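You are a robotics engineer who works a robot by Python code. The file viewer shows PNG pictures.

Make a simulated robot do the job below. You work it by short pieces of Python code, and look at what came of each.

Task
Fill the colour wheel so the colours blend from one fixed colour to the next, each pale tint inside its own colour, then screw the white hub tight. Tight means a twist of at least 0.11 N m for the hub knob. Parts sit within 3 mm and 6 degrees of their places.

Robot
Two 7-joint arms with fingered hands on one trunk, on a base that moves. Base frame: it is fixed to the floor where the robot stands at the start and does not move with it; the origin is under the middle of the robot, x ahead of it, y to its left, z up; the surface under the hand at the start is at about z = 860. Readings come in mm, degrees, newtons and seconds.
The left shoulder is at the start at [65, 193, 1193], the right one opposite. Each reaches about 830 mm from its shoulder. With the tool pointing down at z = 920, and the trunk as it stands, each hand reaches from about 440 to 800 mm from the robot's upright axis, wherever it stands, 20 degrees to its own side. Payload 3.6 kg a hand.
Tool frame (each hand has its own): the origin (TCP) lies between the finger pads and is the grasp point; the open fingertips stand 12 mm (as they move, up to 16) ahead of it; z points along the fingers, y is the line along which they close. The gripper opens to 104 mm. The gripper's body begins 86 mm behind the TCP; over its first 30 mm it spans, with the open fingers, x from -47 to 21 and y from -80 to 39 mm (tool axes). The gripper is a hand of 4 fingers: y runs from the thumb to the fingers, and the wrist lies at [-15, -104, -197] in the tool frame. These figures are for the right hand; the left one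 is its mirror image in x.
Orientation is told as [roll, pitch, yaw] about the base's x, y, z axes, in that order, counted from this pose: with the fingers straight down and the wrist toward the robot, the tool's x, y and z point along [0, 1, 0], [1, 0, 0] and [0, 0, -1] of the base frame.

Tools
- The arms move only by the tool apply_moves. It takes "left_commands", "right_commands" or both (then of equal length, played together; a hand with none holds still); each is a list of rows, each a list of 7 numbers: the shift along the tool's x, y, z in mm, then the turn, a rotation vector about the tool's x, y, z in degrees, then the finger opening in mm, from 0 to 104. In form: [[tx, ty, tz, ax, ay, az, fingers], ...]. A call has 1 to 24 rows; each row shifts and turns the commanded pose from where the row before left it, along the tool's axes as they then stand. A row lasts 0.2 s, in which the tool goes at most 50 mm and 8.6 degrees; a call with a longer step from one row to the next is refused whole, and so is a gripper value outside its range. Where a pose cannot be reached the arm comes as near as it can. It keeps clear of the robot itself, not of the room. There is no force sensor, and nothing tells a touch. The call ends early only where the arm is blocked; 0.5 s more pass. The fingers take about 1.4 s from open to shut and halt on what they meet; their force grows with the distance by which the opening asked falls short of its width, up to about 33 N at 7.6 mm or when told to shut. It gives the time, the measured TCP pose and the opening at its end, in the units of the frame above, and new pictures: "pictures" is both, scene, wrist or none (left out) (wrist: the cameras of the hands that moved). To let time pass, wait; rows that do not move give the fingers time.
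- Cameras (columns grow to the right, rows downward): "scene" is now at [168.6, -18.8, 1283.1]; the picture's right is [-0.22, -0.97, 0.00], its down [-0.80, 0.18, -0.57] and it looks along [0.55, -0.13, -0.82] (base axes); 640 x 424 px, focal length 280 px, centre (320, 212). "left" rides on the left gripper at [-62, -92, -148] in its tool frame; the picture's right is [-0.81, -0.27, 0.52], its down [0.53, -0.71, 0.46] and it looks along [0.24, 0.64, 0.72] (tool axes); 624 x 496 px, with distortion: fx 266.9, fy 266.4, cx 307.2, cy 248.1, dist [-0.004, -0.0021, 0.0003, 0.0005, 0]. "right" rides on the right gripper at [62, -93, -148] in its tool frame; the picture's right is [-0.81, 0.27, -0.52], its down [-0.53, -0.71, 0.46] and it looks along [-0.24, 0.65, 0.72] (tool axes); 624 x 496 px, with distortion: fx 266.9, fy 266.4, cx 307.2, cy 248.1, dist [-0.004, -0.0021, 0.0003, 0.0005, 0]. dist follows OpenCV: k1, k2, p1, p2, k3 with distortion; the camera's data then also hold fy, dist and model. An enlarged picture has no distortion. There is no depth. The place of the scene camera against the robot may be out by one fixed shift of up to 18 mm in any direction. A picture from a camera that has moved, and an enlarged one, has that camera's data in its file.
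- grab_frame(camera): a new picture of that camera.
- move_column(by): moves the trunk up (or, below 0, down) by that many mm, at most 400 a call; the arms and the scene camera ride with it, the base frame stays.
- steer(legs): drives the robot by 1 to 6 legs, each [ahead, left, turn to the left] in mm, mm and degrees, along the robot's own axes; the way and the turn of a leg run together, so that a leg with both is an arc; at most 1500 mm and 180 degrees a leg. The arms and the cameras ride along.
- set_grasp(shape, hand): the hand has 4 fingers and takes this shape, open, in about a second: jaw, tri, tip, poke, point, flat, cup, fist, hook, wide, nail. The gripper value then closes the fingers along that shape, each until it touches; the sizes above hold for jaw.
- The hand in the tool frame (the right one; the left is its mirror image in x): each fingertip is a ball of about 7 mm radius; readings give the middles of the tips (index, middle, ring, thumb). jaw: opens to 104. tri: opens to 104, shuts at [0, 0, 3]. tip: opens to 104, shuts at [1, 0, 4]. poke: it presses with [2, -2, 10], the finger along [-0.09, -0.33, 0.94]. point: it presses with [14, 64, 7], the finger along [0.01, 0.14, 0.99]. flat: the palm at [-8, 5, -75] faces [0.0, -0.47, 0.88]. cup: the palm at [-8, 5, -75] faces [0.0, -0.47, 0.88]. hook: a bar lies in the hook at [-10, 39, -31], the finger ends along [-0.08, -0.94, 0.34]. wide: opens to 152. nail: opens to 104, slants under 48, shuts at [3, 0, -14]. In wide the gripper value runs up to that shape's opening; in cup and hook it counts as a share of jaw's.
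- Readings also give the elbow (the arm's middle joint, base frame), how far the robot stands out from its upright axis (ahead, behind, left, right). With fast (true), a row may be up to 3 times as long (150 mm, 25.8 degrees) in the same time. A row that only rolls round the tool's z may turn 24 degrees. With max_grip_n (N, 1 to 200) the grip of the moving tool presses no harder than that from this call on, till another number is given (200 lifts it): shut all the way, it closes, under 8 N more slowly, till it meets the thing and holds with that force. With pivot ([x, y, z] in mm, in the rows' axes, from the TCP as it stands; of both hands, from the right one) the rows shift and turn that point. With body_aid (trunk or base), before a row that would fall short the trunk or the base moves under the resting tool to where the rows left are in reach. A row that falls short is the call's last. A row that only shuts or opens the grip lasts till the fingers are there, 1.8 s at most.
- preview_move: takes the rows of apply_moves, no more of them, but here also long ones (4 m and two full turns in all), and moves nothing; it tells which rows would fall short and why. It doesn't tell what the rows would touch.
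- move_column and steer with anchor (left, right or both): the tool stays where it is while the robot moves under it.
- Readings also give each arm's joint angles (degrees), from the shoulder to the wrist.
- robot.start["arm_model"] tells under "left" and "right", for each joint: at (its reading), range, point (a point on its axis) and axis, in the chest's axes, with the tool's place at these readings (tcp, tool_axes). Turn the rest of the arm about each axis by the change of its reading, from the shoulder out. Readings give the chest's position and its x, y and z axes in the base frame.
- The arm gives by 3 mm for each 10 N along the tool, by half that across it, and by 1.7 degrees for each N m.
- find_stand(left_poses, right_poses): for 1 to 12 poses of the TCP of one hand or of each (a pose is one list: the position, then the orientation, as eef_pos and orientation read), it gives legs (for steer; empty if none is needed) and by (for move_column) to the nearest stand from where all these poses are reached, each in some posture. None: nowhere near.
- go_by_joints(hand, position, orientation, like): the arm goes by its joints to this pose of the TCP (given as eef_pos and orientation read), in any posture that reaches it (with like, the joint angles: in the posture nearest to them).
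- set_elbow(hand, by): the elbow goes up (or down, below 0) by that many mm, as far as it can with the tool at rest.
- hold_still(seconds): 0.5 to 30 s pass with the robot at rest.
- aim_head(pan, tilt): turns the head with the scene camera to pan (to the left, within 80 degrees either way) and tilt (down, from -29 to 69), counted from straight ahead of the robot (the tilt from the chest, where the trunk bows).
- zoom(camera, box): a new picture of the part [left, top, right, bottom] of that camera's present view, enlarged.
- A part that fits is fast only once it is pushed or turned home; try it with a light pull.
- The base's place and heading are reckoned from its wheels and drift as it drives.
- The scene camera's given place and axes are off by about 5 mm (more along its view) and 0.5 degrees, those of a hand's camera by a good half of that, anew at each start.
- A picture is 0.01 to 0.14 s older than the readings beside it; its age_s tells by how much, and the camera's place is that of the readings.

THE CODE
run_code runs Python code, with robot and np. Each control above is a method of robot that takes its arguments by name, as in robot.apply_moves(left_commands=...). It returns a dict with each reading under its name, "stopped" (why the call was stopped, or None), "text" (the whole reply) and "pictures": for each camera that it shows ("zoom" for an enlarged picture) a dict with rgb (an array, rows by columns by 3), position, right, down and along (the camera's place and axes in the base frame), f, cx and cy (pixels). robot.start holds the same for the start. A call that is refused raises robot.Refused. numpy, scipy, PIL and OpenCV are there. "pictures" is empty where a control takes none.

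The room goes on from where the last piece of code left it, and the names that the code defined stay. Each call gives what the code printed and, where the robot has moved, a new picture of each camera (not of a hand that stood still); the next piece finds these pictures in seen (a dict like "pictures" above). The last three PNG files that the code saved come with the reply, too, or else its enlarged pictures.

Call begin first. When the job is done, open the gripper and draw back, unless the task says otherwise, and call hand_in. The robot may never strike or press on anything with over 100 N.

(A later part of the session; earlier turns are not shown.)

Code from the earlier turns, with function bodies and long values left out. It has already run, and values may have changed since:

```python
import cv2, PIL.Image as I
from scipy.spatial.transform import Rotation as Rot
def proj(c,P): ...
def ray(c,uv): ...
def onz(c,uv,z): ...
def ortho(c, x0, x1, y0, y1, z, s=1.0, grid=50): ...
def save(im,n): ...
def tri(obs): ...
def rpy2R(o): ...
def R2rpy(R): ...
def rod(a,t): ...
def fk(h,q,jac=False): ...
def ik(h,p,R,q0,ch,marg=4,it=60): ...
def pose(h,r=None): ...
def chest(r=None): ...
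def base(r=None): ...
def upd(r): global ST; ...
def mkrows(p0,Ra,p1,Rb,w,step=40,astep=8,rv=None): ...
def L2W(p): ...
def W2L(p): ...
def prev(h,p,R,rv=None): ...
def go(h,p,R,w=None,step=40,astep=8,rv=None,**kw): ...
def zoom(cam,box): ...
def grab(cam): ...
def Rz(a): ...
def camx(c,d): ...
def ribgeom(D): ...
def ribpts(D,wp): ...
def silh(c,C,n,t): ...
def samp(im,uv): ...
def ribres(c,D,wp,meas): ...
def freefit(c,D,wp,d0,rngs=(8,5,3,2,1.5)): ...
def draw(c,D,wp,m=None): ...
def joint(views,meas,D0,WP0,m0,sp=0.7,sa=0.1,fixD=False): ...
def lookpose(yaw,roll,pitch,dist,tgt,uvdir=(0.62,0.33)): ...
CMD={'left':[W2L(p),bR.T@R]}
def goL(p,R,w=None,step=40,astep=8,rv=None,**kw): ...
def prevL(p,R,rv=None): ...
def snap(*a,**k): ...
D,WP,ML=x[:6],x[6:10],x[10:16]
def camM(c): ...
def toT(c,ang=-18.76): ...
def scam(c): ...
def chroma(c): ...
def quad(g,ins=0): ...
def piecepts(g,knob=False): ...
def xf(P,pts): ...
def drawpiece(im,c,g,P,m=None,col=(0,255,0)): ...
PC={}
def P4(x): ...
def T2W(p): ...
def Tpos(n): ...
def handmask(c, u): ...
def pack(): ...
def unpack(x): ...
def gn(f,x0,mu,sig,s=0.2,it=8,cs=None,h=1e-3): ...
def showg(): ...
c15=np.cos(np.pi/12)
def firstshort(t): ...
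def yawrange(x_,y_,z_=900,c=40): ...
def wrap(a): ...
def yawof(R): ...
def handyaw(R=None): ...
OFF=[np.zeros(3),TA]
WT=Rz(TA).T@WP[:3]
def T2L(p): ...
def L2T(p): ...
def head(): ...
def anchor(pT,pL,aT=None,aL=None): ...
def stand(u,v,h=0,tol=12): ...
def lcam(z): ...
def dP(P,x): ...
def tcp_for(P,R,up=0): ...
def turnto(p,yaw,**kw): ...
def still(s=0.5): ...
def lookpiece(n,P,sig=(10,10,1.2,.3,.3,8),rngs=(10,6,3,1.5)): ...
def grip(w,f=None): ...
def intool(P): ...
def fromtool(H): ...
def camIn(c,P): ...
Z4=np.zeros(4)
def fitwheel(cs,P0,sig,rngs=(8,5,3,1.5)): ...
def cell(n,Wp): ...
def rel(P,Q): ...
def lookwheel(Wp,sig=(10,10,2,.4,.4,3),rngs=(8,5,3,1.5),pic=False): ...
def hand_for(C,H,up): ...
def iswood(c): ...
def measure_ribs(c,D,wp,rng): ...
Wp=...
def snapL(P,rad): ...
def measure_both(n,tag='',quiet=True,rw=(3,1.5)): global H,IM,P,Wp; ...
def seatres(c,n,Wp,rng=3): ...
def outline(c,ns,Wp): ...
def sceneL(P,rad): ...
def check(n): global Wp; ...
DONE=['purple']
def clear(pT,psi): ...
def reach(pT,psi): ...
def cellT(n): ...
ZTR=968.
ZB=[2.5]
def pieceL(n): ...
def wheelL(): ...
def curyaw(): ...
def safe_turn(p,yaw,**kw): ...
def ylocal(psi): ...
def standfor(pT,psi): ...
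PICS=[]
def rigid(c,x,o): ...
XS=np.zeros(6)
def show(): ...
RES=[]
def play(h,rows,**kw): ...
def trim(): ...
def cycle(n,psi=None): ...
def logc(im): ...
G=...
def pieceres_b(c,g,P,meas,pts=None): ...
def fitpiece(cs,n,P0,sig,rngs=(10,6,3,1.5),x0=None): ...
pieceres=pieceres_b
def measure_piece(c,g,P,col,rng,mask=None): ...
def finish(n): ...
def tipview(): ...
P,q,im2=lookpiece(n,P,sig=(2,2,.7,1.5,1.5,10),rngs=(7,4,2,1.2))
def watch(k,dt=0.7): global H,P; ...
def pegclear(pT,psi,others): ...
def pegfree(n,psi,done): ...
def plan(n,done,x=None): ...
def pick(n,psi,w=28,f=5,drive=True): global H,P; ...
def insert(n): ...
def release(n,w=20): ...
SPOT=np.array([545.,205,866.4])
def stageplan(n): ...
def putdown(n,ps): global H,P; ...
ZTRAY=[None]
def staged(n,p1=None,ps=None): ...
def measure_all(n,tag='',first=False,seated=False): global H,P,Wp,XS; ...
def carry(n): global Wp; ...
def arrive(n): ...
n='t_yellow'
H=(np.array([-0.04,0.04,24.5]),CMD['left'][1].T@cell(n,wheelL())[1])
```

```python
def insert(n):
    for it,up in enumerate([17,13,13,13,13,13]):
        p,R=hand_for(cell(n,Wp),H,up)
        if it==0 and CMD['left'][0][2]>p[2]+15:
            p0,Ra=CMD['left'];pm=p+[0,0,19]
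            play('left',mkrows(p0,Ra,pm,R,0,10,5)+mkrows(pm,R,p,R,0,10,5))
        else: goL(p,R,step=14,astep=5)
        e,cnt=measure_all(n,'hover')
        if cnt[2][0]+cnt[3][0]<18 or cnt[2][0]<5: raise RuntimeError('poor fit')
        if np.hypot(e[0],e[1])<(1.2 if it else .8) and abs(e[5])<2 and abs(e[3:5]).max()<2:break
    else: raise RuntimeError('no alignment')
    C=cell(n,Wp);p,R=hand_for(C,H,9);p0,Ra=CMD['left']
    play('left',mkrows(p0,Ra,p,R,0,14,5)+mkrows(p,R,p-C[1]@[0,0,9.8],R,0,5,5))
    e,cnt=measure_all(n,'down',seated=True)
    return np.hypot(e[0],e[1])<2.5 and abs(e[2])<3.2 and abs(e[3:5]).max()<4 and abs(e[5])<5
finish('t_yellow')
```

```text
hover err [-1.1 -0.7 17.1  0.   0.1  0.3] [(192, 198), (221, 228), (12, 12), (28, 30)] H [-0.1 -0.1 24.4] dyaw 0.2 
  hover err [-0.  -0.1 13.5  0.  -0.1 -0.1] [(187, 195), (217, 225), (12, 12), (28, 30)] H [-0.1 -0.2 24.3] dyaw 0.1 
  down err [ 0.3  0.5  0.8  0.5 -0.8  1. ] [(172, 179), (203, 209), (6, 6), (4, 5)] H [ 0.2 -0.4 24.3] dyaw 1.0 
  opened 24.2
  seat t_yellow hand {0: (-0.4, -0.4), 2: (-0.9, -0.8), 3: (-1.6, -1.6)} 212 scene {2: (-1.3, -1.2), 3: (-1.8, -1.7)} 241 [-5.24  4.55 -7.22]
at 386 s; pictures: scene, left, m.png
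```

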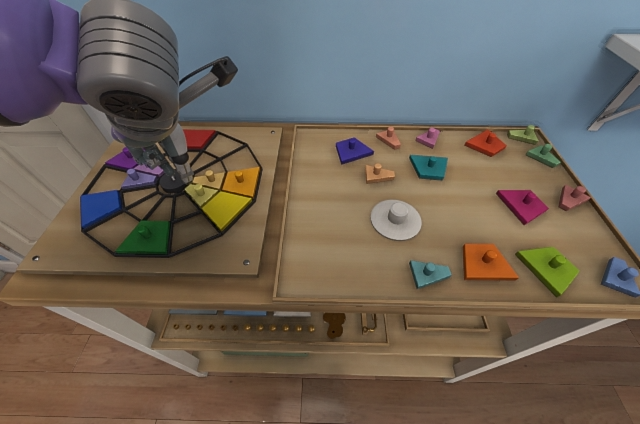

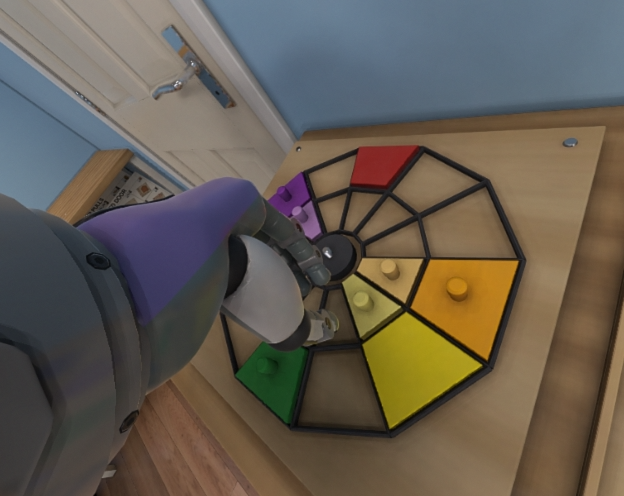

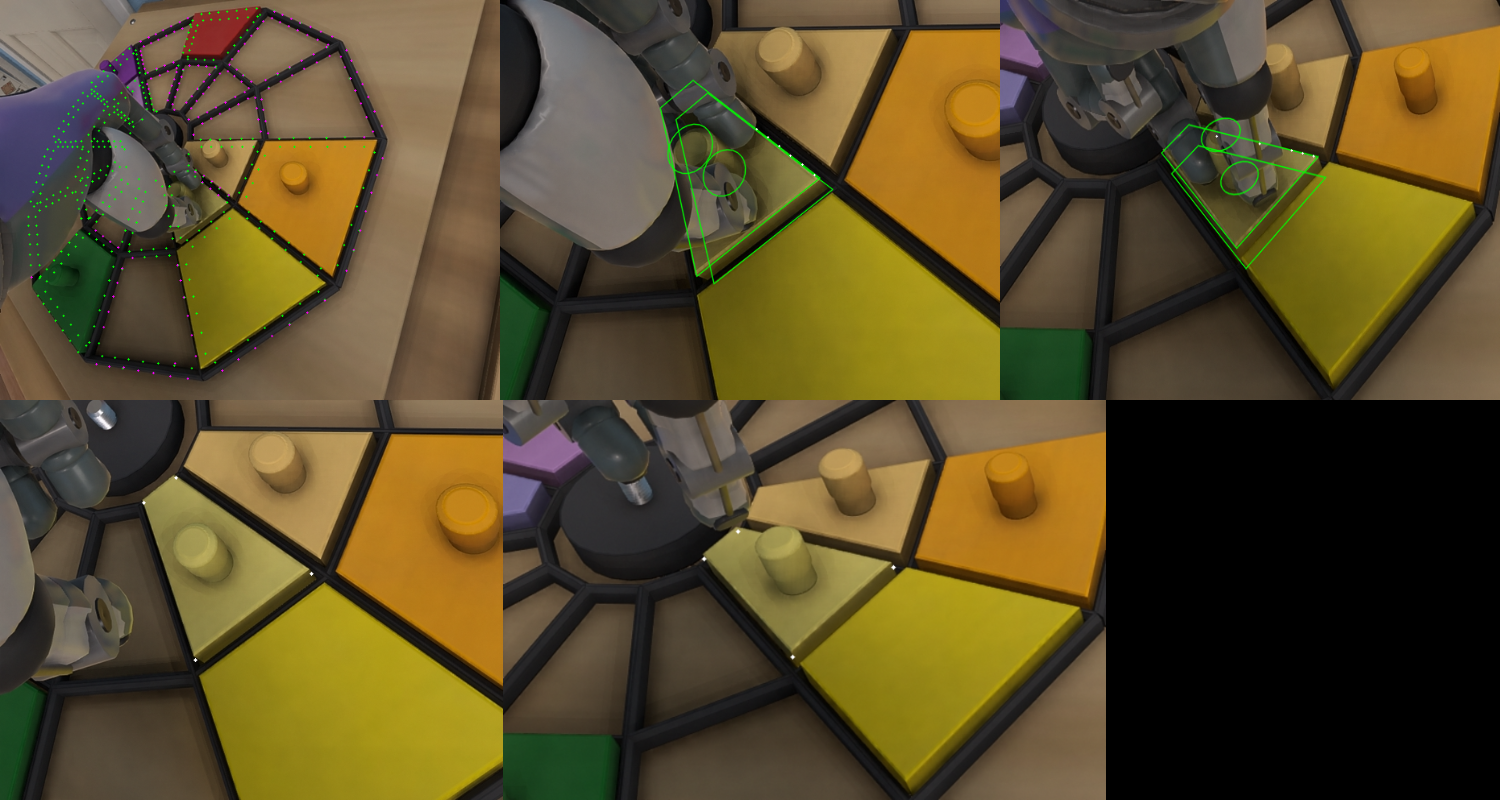

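```python
staged('t_or')
```

```text
trim [-4.68  3.15 -1.45 -0.3  -0.34  0.98]
t_or stage (62.2, 55, -15, (40, 135, 58, 25, 10))
 stand (array([100., -83.]), np.float64(1.3))
OFF COMMAND [ 5.5 -9.2 -1.4] , -250.0]
trunk travel left (down, up): [-420.0, 116.0]
robot x, y, heading: [67.8, -104.1, -20.6]
stands out: [548.0, 260.0, 435.0, 575.0]
chest position: [114.0, -123.4, 1196.4]
chest axes: [[0.8358, -0.3199, -0.4461], [0.3575, 0.9339, 0.0001], [0.4166, -0.1596, 0.895]]
head pan, tilt: [0.0, 51.9]
Traceback (most recent call last):
  File "code47", line 31, in pick
    safe_turn(tcp_for(P,R,58)+off,psi-head(),w=w)
    ~~~~~~~~~^^^^^^^^^^^^^^^^^^^^^^^^^^^^^^^^^^^^
  File "code34", line 14, in safe_turn
    r=goL(p,Rb,**kw)
  File "code15", line 21, in goL
    return play('left',mkrows(p0,Ra,np.array(p,float),R,W['left'],step,astep,rv),**kw)
  File "code35", line 16, in play
    raise RuntimeError('arm off command')
RuntimeError: arm off command
at 391 s; pictures: scene, right, left, m.png
```

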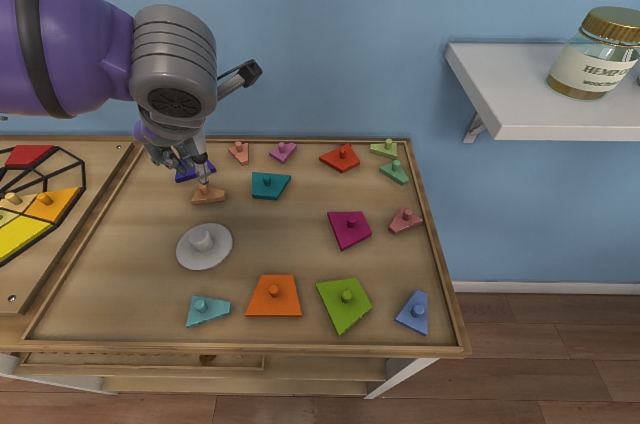

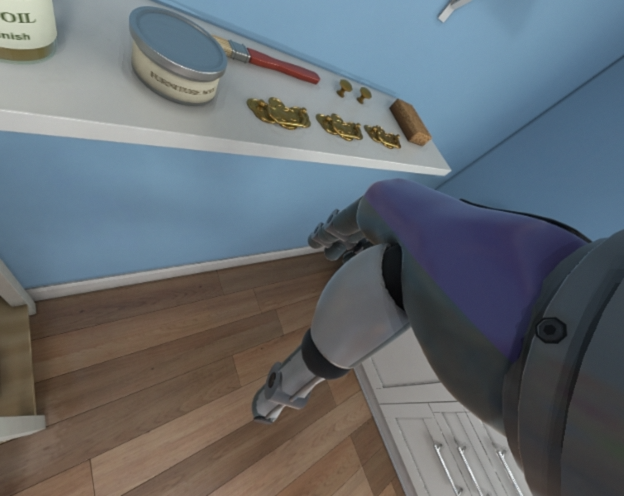

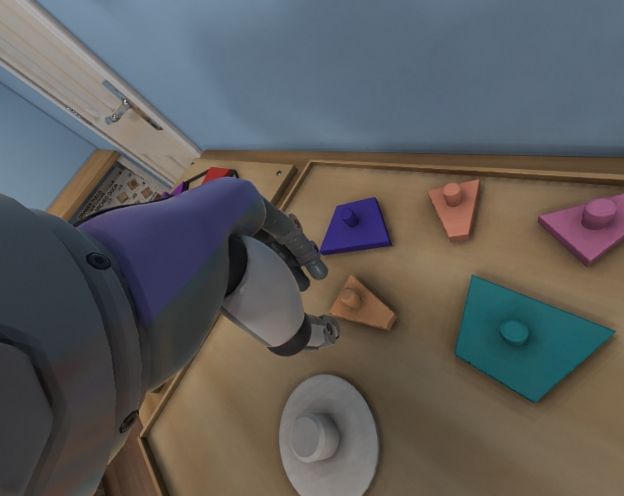

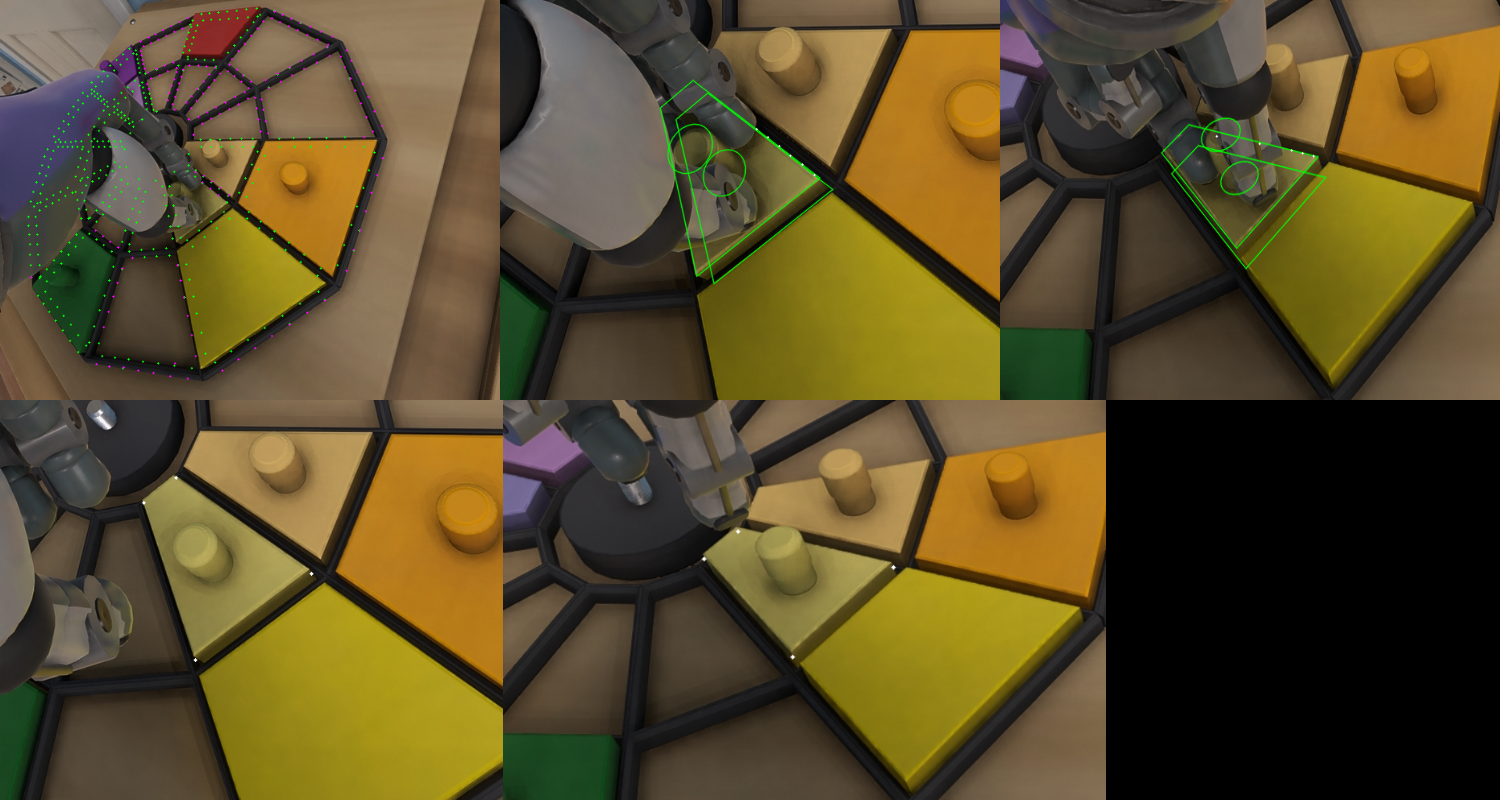

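```python
LASTB=[None,None]
def play(h,rows,**kw):
    r=None
    for i in range(0,len(rows),24):
        r=upd(robot.apply_moves(**{h+'_commands':rows[i:i+24]},pictures='none',**kw))
        if h in CMD:
            p,R=CMD[h]
            for w in rows[i:i+24]:
                p=p+R@np.array(w[:3]);R=R@Rot.from_rotvec(np.radians(w[3:6])).as_matrix()
            CMD[h]=[p,R]
            pm,Rm=pose(h);bp,bR,ba=base();pm=W2L(pm);Rm=bR.T@Rm
            RES.append(np.r_[pm-p,np.degrees(Rot.from_matrix(Rm@R.T).as_rotvec())])
            if r.get('stopped') or np.linalg.norm(pm-p)>16 or abs(pm-p)[2]>7:
                print('OFF COMMAND',(pm-p).round(1),r.get('stopped'))
                if r.get('stopped'): CMD[h]=[pm,Rm];RES.clear()
                raise RuntimeError('arm off command')
    return r
def trim(k=.3):
    if len(RES)>=6:
        m=np.median(RES,0)*[k,k,.7,.6,.6,k];p,R=CMD['left'];CMD['left']=[p+m[:3],Rot.from_rotvec(np.radians(m[3:])).as_matrix()@R];RES.clear()
        ZB[0]+=m[2]*.5
print(np.array(RES))
p,R=CMD['left'];CMD['left']=[p+[4,-5,0],Rz(-.7)@R];RES.clear()
staged('t_or')
```

```text
[[-1.23 -1.79  1.2  -0.12 -0.11 -0.19]
 [-0.84 -3.   -1.3   0.2   0.11 -0.2 ]
 [ 5.53 -9.2  -1.36  0.14  0.02 -0.73]]
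t_or stage (62.2, 55, -15, (40, 135, 58, 25, 10))
 stand (array([100., -83.]), np.float64(1.2))
  look t_or d [-0.57  4.61  0.04  0.01  0.    1.01] n 48 e 0.02
  look t_or d [-1.17  0.53  0.22  0.04  0.    0.19] n 35 e 0.1
  look t_or d [-0.72 -0.57 -0.04  0.17  0.09  2.91] n 19 e 0.05
  held [ 0.54 -0.88 24.54] 7.9 [[-9.0, 7.4, 4.0], [8.7, 10.6, 4.4]] [131.2, 36.9, -120.3, 109.4, -116.0, 88.5, -50.7] [ 333.  360. 1244.]
 stand (array([42., 73.]), np.float64(0.9))
  look t_or d [ 0.61 -0.26  0.04 -0.02  0.14 -2.02] n 24 e 0.01
(-79, (39, 135, 56, 25, 9))
t_or pick yaw 135
 stand (array([45., -5.]), np.float64(1.2))
  look t_or d [ 6.62  4.84  0.32 -0.    0.04 -4.24] n 48 e 0.06
  look t_or d [-0.99  2.02  0.06 -0.    0.    0.04] n 25 e 0.04
  look t_or d [-0.68  2.33  0.12 -0.18 -0.42  1.27] n 17 e 0.04
  held [-0.82  2.15 24.38] 4.7 [[-9.3, 12.2, 4.3], [9.3, 10.5, 5.4]] [126.2, 23.4, -121.0, 74.1, -72.8, 104.3, -1.0] [ 357.  286. 1232.]
 place yaw 58 reach 93 pegs 10
 stand (array([102., 241.]), np.float64(0.8))
  high err [-9.  11.1 43.7  0.2 -0.4 -2.3] [(171, 175), (265, 279), (16, 16), (32, 40)] H [-0.6  2.4 23.8] dyaw -2.1 ('W', array([ -5. , -12.8,  -1.2,  -0.2]), 'S', array([ 1.6, -2.5, -2.3]))
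  hover err [-1.4 -2.7 17.4 -0.1  0.2 -0. ] [(140, 140), (249, 258), (16, 16), (33, 39)] H [-0.5  2.3 23.7] dyaw 0.2 
  hover err [-0.3  1.  13.2  0.4 -0.  -0. ] [(131, 132), (252, 260), (17, 17), (33, 38)] H [-0.6  2.2 23.6] dyaw -0.0 
  down err [ 0.4  0.4  1.5  0.4  0.2 -0.2] [(130, 133), (248, 260), (4, 4), (23, 27)] H [-0.6  2.4 23.5] dyaw -0.2 
  opened 23.7
  seat t_or hand {2: (-1.5, -1.6), 3: (-0.9, -0.9)} 190 scene {1: (0.4, 0.2), 2: (-1.4, -1.5), 3: (0.6, 0.5)} 265 [-3.23  2.94  2.79]
at 438 s; pictures: scene, right, left, m.png
```

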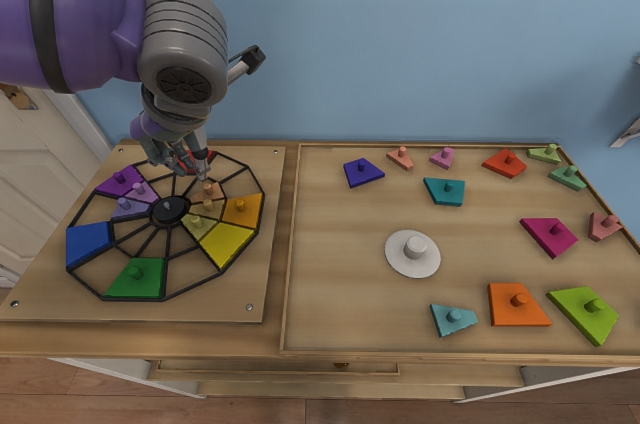

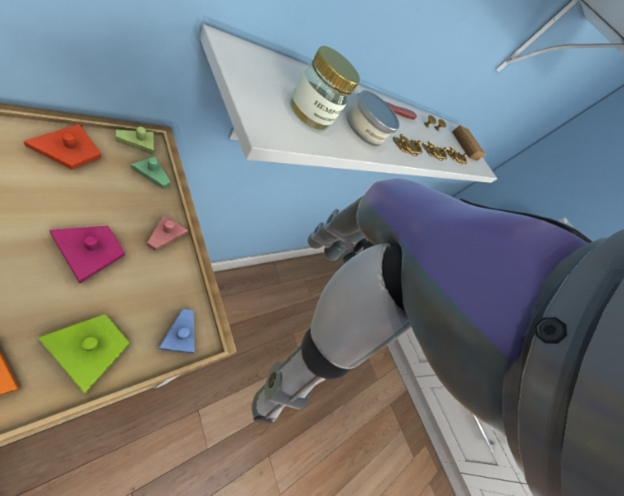

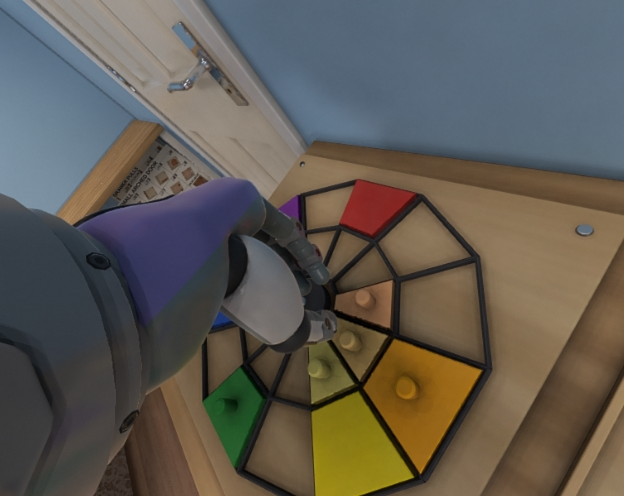

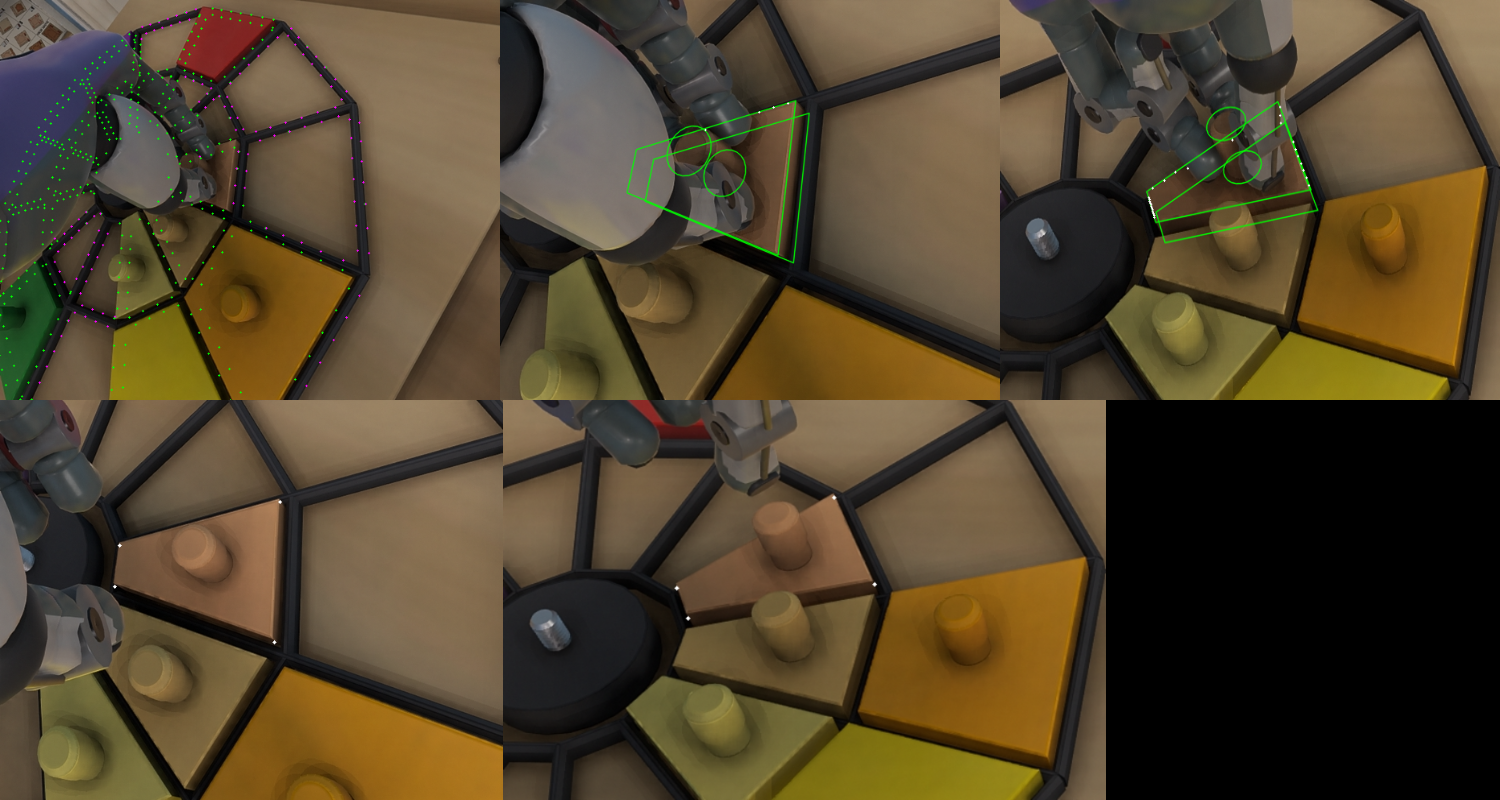

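```python
for n in PC:
    if n not in DONE: print(n,plan(n,DONE),end='; ')
print()
cycle('t_ro')
```

```text
indigo (-115, (28, 90, -25, 13, 25)); t_ro (-55, (42, 50, -5, 30, 10)); t_mag (-110, None); redor (-66, (42, 65, -1, 26, 30)); t_lime (-51, None); t_green (151, (17, -25, 126, 5, 24)); teal (156, (30, -15, 141, 19, 30)); t_red (48, (43, -10, 38, 30, 30)); magenta (-76, (40, 135, 59, 25, 30)); t_teal (56, (43, -15, 41, 25, 30)); orange (119, (39, -15, 104, 25, 20)); lime (96, (40, -5, 91, 35, 30)); t_blue (-33, (38, 120, 87, 40, 12)); 
t_ro pick yaw 50
 stand (array([ 108., -121.]), np.float64(1.3))
  look t_ro d [ 7.31 -0.63  0.47  0.02 -0.03  0.11] n 48 e 0.05
  look t_ro d [-1.15 -0.4  -0.02 -0.01 -0.   -0.  ] n 40 e 0.02
  look t_ro d [-0.22  1.35  0.07 -0.13 -0.03  4.02] n 26 e 0.01
  held [ 1.36  0.87 24.43] 6.1 [[-8.1, 9.7, 4.5], [8.7, 10.8, 4.6]] [128.5, 23.2, -124.3, 76.7, -108.9, 73.4, -70.7] [ 356.  291. 1241.]
 place yaw -10 reach 24 pegs 12
 stand (array([113., 329.]), np.float64(0.8))
  high err [-9.3  6.7 46.4  0.4  1.3 -0.7] [(130, 160), (279, 295), (25, 25), (35, 38)] H [ 1.4  0.6 24.1] dyaw -1.0 ('W', array([ 4.9, -9.8, -4.3, -0.8]), 'S', array([ 7.3, -6.5, -5.5]))
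  hover err [ 0.5  0.8 14.9 -0.1  0.1 -0.1] [(90, 112), (269, 281), (25, 25), (36, 38)] H [ 1.4  0.6 24.1] dyaw 0.1 
  hover err [ 0.2  0.1 14.7 -0.4  0.2 -0.2] [(91, 109), (267, 282), (25, 25), (36, 38)] H [ 1.4  0.4 23.7] dyaw -0.2 
  down err [-0.4  0.9  1.3  0.5 -0.6  0.7] [(84, 101), (254, 272), (4, 4), (13, 15)] H [ 2.4  0.  23.7] dyaw 0.8 
  opened 22.0
  seat t_ro hand {1: (-0.6, -0.7), 2: (-0.7, -0.9)} 138 scene {1: (-0.6, -0.9), 2: (-3.8, -1.2)} 263 [-4.51  6.02  3.2 ]
at 466 s; pictures: scene, right, left, m.png
```

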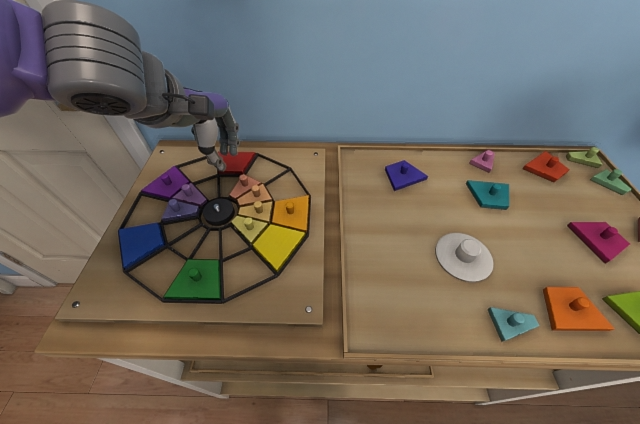

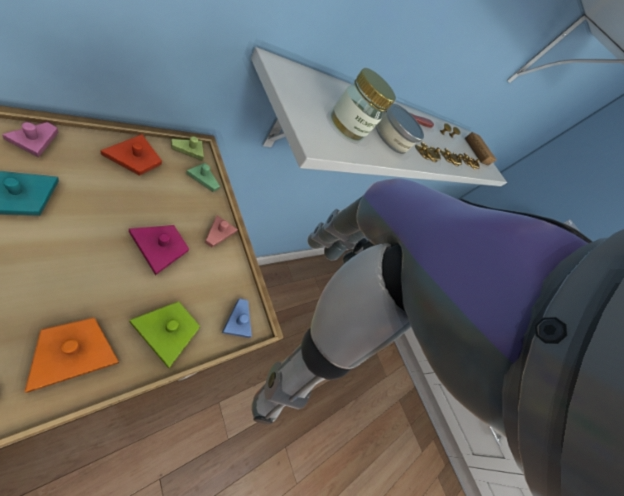

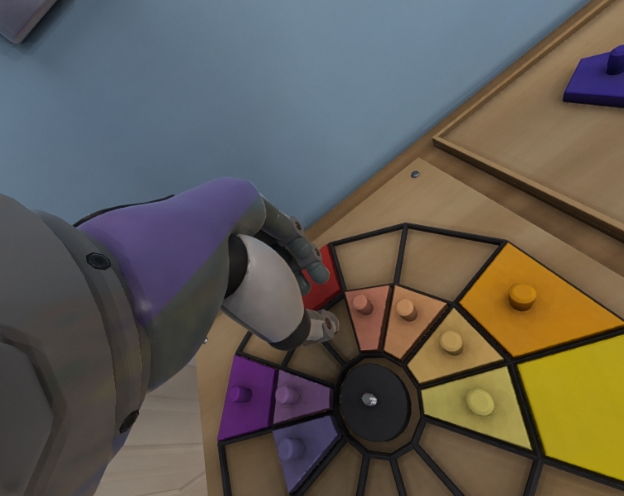

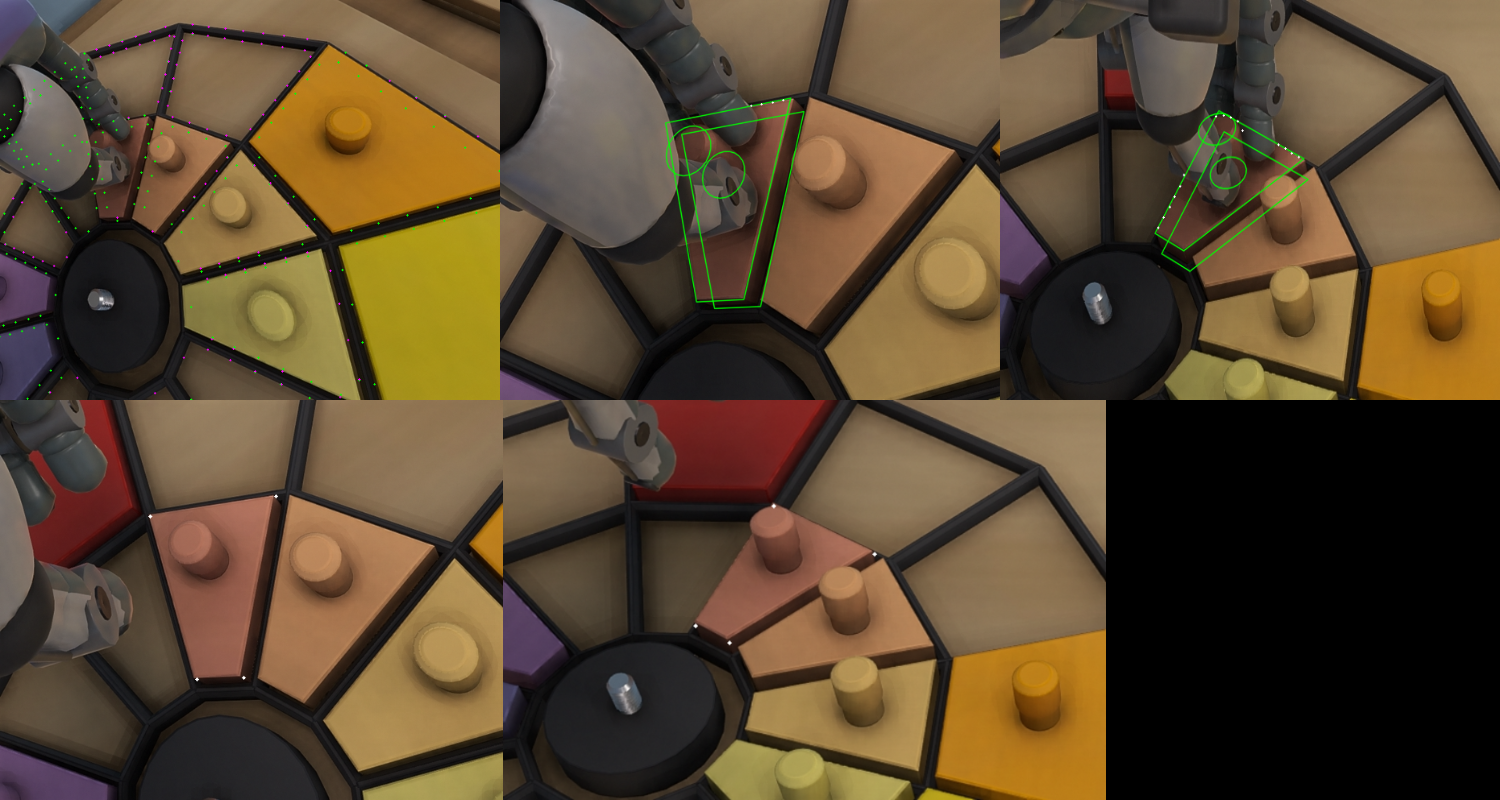

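```python
_mr=measure_ribs
def ribcells():
    p,n_,t=ribgeom(D);q=p+5*n_;k=np.round(np.degrees(np.arctan2(q[:,1],q[:,0]))/30).astype(int)
    ap=q[:,0]*np.cos(np.radians(30*k))+q[:,1]*np.sin(np.radians(30*k))
    ring=np.digitize(ap,D[:3]*c15)
    return k%12,ring
RK,RR=ribcells()
def measure_ribs(c,D_,wp,rng):
    i,M=_mr(c,D_,wp,rng)
    if len(i)==0:return i,M
    filled={(PC[o]['k']%12,1 if PC[o]['kind']=='i' else 2) for o in DONE}|{(0,2),(4,2),(8,2)}
    k=np.array([(RK[j],RR[j]) not in filled for j in i])
    return i[k],M[k]
staged('t_mag')
```

```text
t_mag stage (67.0, 35, 35, (42, 130, 20, 30, 17))
 stand (array([ 102., -186.]), np.float64(1.5))
  look t_mag d [ 4.85  2.28  0.7  -0.02  0.    0.46] n 47 e 0.05
  look t_mag d [-1.14 -1.01 -0.    0.    0.   -0.11] n 34 e 0.03
  look t_mag d [2.12 1.45 0.18 0.21 0.04 7.9 ] n 24 e 0.03
  held [ 0.33  2.57 24.32] 7.2 [[-8.2, 9.1, 2.6], [9.0, 11.9, 4.5]] [126.8, 25.8, -120.4, 80.7, -114.9, 67.8, -81.0] [ 358.  306. 1232.]
 stand (array([45., 22.]), np.float64(0.9))
  look t_mag d [-0.28  0.08 -0.03  0.39  0.   -0.97] n 23 e 0.04
(-117, (41, 135, 18, 25, 17))
t_mag pick yaw 135
 stand (array([40., -8.]), np.float64(1.0))
  look t_mag d [-1.91  1.57  0.19  0.02  0.   -1.67] n 48 e 0.02
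  look t_mag d [ 0.75 -0.03 -0.04  0.01 -0.01 -0.05] n 38 e 0.04
  look t_mag d [ 0.53  2.24 -0.02 -0.21 -0.03  1.89] n 25 e 0.01
  held [-1.64  1.25 24.52] 5.0 [[-9.6, 11.8, 3.6], [8.6, 10.0, 3.5]] [124.9, 23.2, -120.5, 73.5, -73.6, 104.4, -1.4] [ 358.  294. 1231.]
 place yaw 17 reach 51 pegs 16
 stand (array([104., 371.]), np.float64(1.0))
  high err [ 5.4  8.8 42.6  0.1  0.1 -0.2] [(140, 140), (261, 262), (25, 25), (39, 39)] H [-1.9  1.5 24.3] dyaw 0.1 ('W', array([  0.3, -10.5,  -1. ,   0.3]), 'S', array([ 3.2, -4.6, -3.4]))
  hover err [-0.2  1.4 17.3 -0.1  0.1 -0.1] [(120, 120), (250, 251), (25, 25), (39, 39)] H [-1.9  1.4 24.4] dyaw 0.0 
  hover err [ 0.3 -0.  13.7 -0.1  0.1 -0.1] [(114, 114), (251, 251), (25, 25), (39, 39)] H [-2.   1.4 24.3] dyaw -0.0 
  down err [ 0.   0.5  0.8  0.2 -0.3  0.4] [(105, 105), (244, 245), (1, 1), (3, 3)] H [-1.9  1.7 24.3] dyaw 0.0 
  opened 26.1
  seat t_mag hand {1: (-1.6, -1.6), 2: (0.3, 0.2)} 152 scene {1: (-1.9, -2.2)} 247 [-4.17  4.04  3.82]
at 520 s; pictures: scene, right, left, m.png
```

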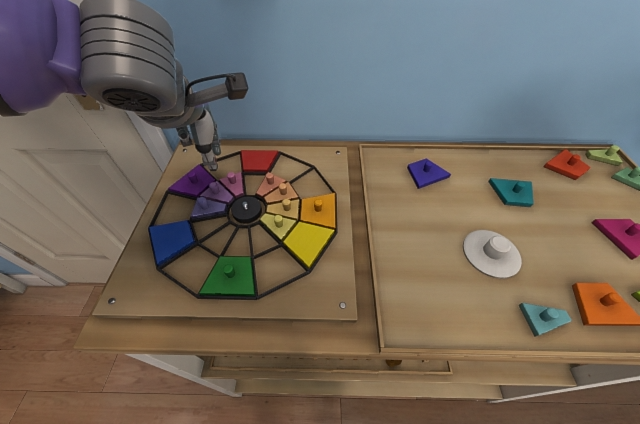

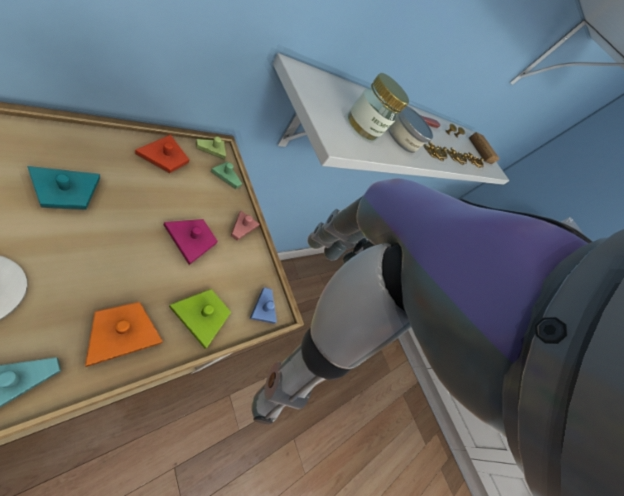

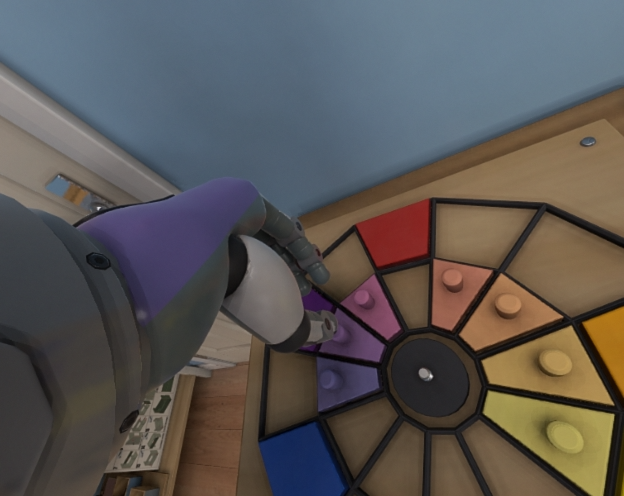

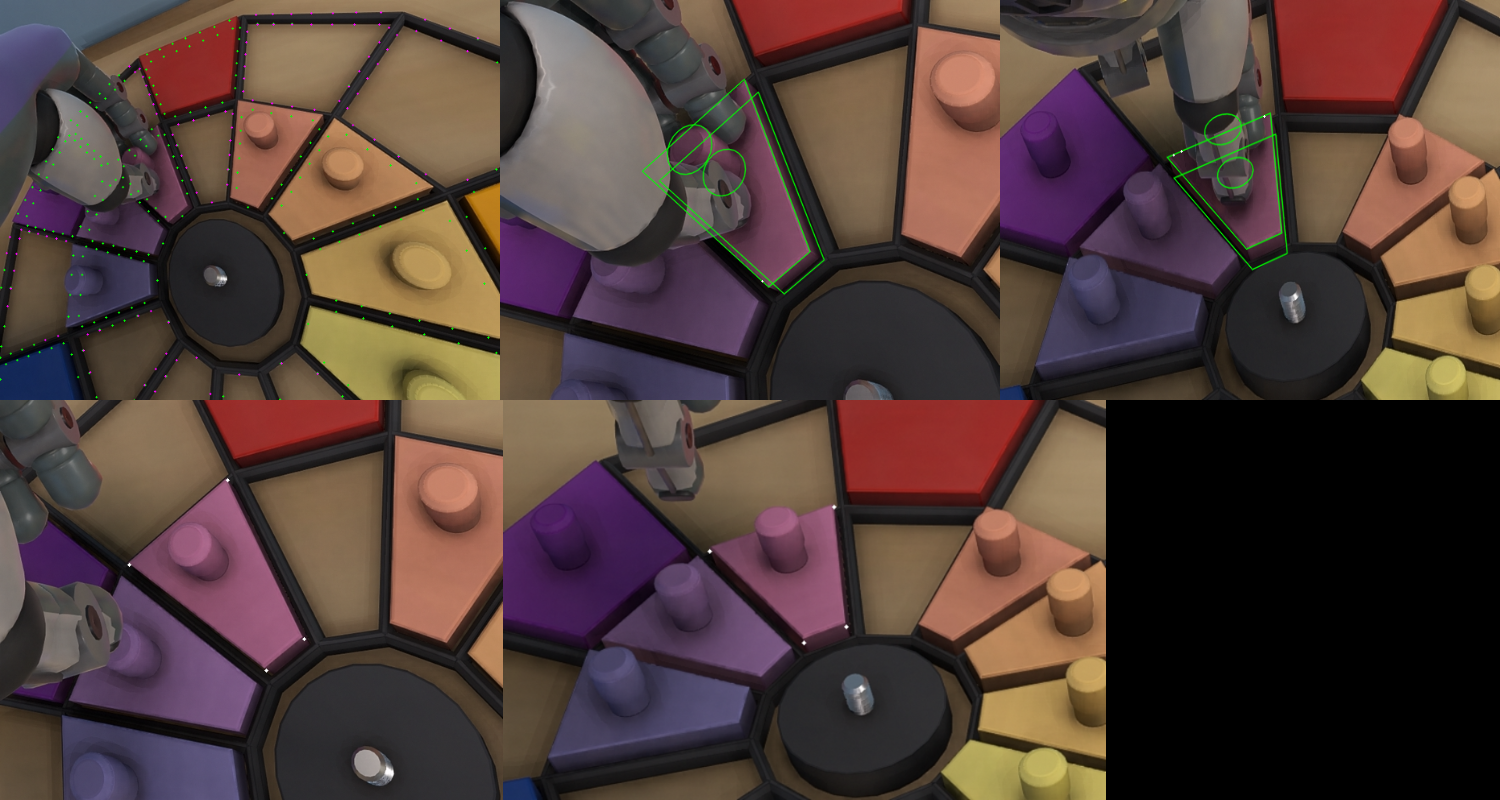

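```python
print(plan('t_red',DONE),stageplan('t_red'))
n='t_red';trim();psi=plan(n,DONE)[1][1]
pick(n,psi)
cs=snap('scene',box=[200,0,640,292]);cl=lcam(snap('left',box=[200,0,624,337]))
save(np.hstack([cs['rgb'][:424],cl['rgb'][:424]]),'m.png')
SH1=(camIn(scam(cs),base()[:2]),cl,base(),list(OFF))
```

```text
(48, (39, -15, 33, 25, 8)) (68.6, 25, 35, (44, -15, 23, 25, 11))
 stand (array([  53., -363.]), np.float64(-1.2))
  look t_red d [ -0.93 -11.71   0.76  -0.02  -0.04  -0.12] n 48 e 0.08
  look t_red d [-1.34  0.84 -0.17  0.   -0.01 -0.05] n 40 e 0.05
  look t_red d [-1.17  0.88 -0.05 -0.    0.07  1.69] n 25 e 0.02
  held [ 0.87 -1.35 24.55] 7.2 [[-9.5, 7.9, 3.2], [9.2, 8.9, 4.2]] [129.1, 48.7, -119.7, 119.2, -130.2, 52.0, -105.5] [ 287.  416. 1235.]
at 536 s; pictures: scene, right, left, m.png
```

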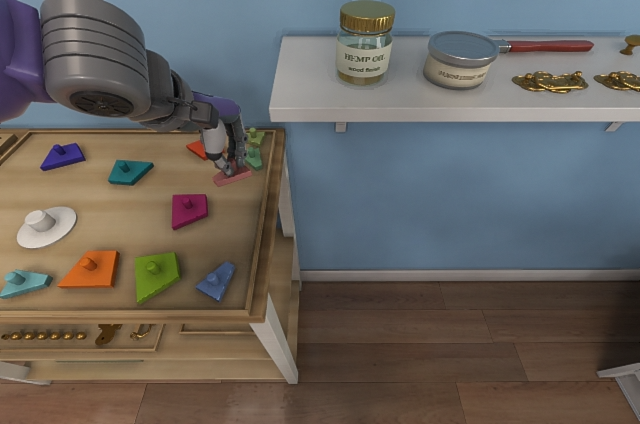

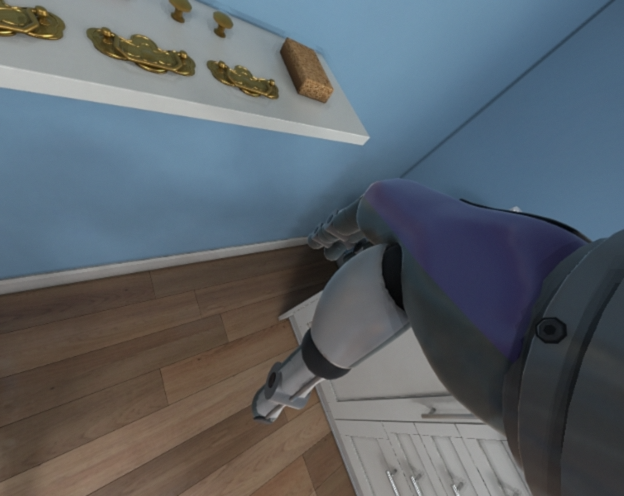

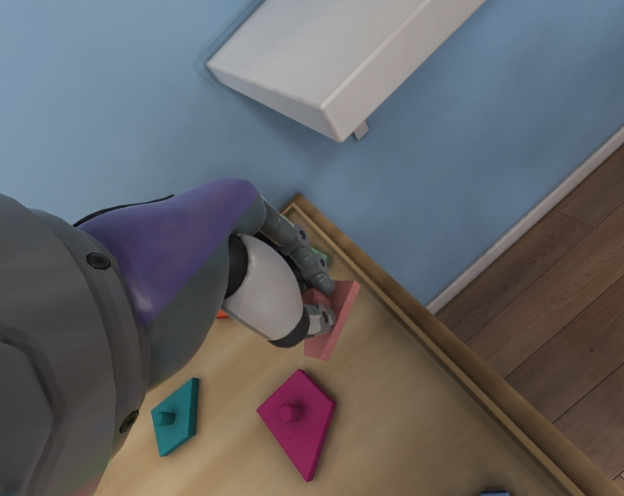

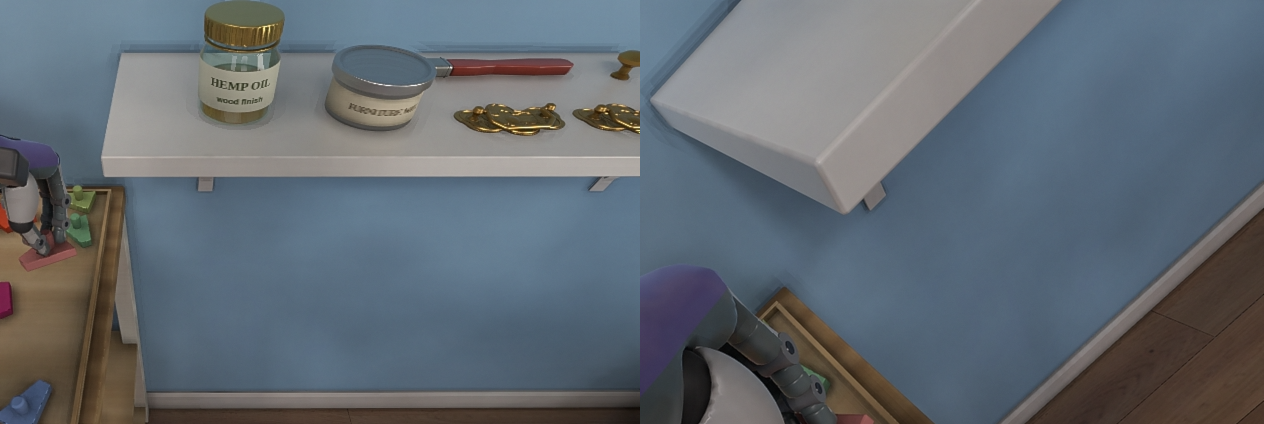

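```python
cs,cl=SH1[:2]
for a,b in [((102,156),(818-640,161)),((104,176),(843-640,213)),((121,53),(652-640,97)),((125,185),(784-640,287))]:
    p,e=tri([(cs,a),(cl,b)]);print(L2T(p),e)
try:
    carry(n)
except Exception: show();raise
finish(n)
```

```text
[ 557.54 -299.46 1067.77] [array([0.2, 1.2]), array([-2.9, -2.7])]
[ 557.25 -298.56 1049.69] [array([-0. , -0.5]), array([0.9, 1.2])]
[ 778.98 -302.42 1067.18] [array([1.8, 2.3]), array([-5.1, -1.2])]
[ 783.75 -286.55  879.47] [array([-0.1,  0.7]), array([-0.6, -0.9])]
 place yaw 33 reach 66 pegs 8
 stand (array([103., 324.]), np.float64(0.3))
  high err [-4.1 -4.7 39.7 -0.6 -1.2  1.4] [(108, 108), (231, 233), (25, 25), (37, 37)] H [-0.8 -0.7 24. ] dyaw -0.9 ('W', array([ 5.8,  4.4,  2.5, -0.8]), 'S', array([-0.6,  0.9,  0.2]))
  hover err [ 0.9 -1.4 18.7 -0.5 -0.2 -0. ] [(79, 79), (228, 230), (25, 25), (36, 36)] H [-0.8 -0.9 23.8] dyaw -0.3 
  hover err [-0.9 -0.  12.7  0.2  0.8 -0.1] [(76, 77), (226, 227), (25, 25), (35, 37)] H [-0.8 -0.9 23.7] dyaw 0.3 
  down err [ 0.3  0.4  0.8 -0.4 -0.8 -0.6] [(70, 70), (224, 225), (5, 5), (13, 14)] H [-0.7 -1.3 23.5] dyaw -0.6 
  opened 23.3
  seat t_red hand {1: (-0.9, -0.9), 2: (-0.8, -0.8)} 127 scene {1: (-2.1, -2.2), 2: (-1.0, -0.8)} 233 [ 2.74 -3.1  -0.6 ]
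at 554 s; pictures: scene, right, left, m.png
```

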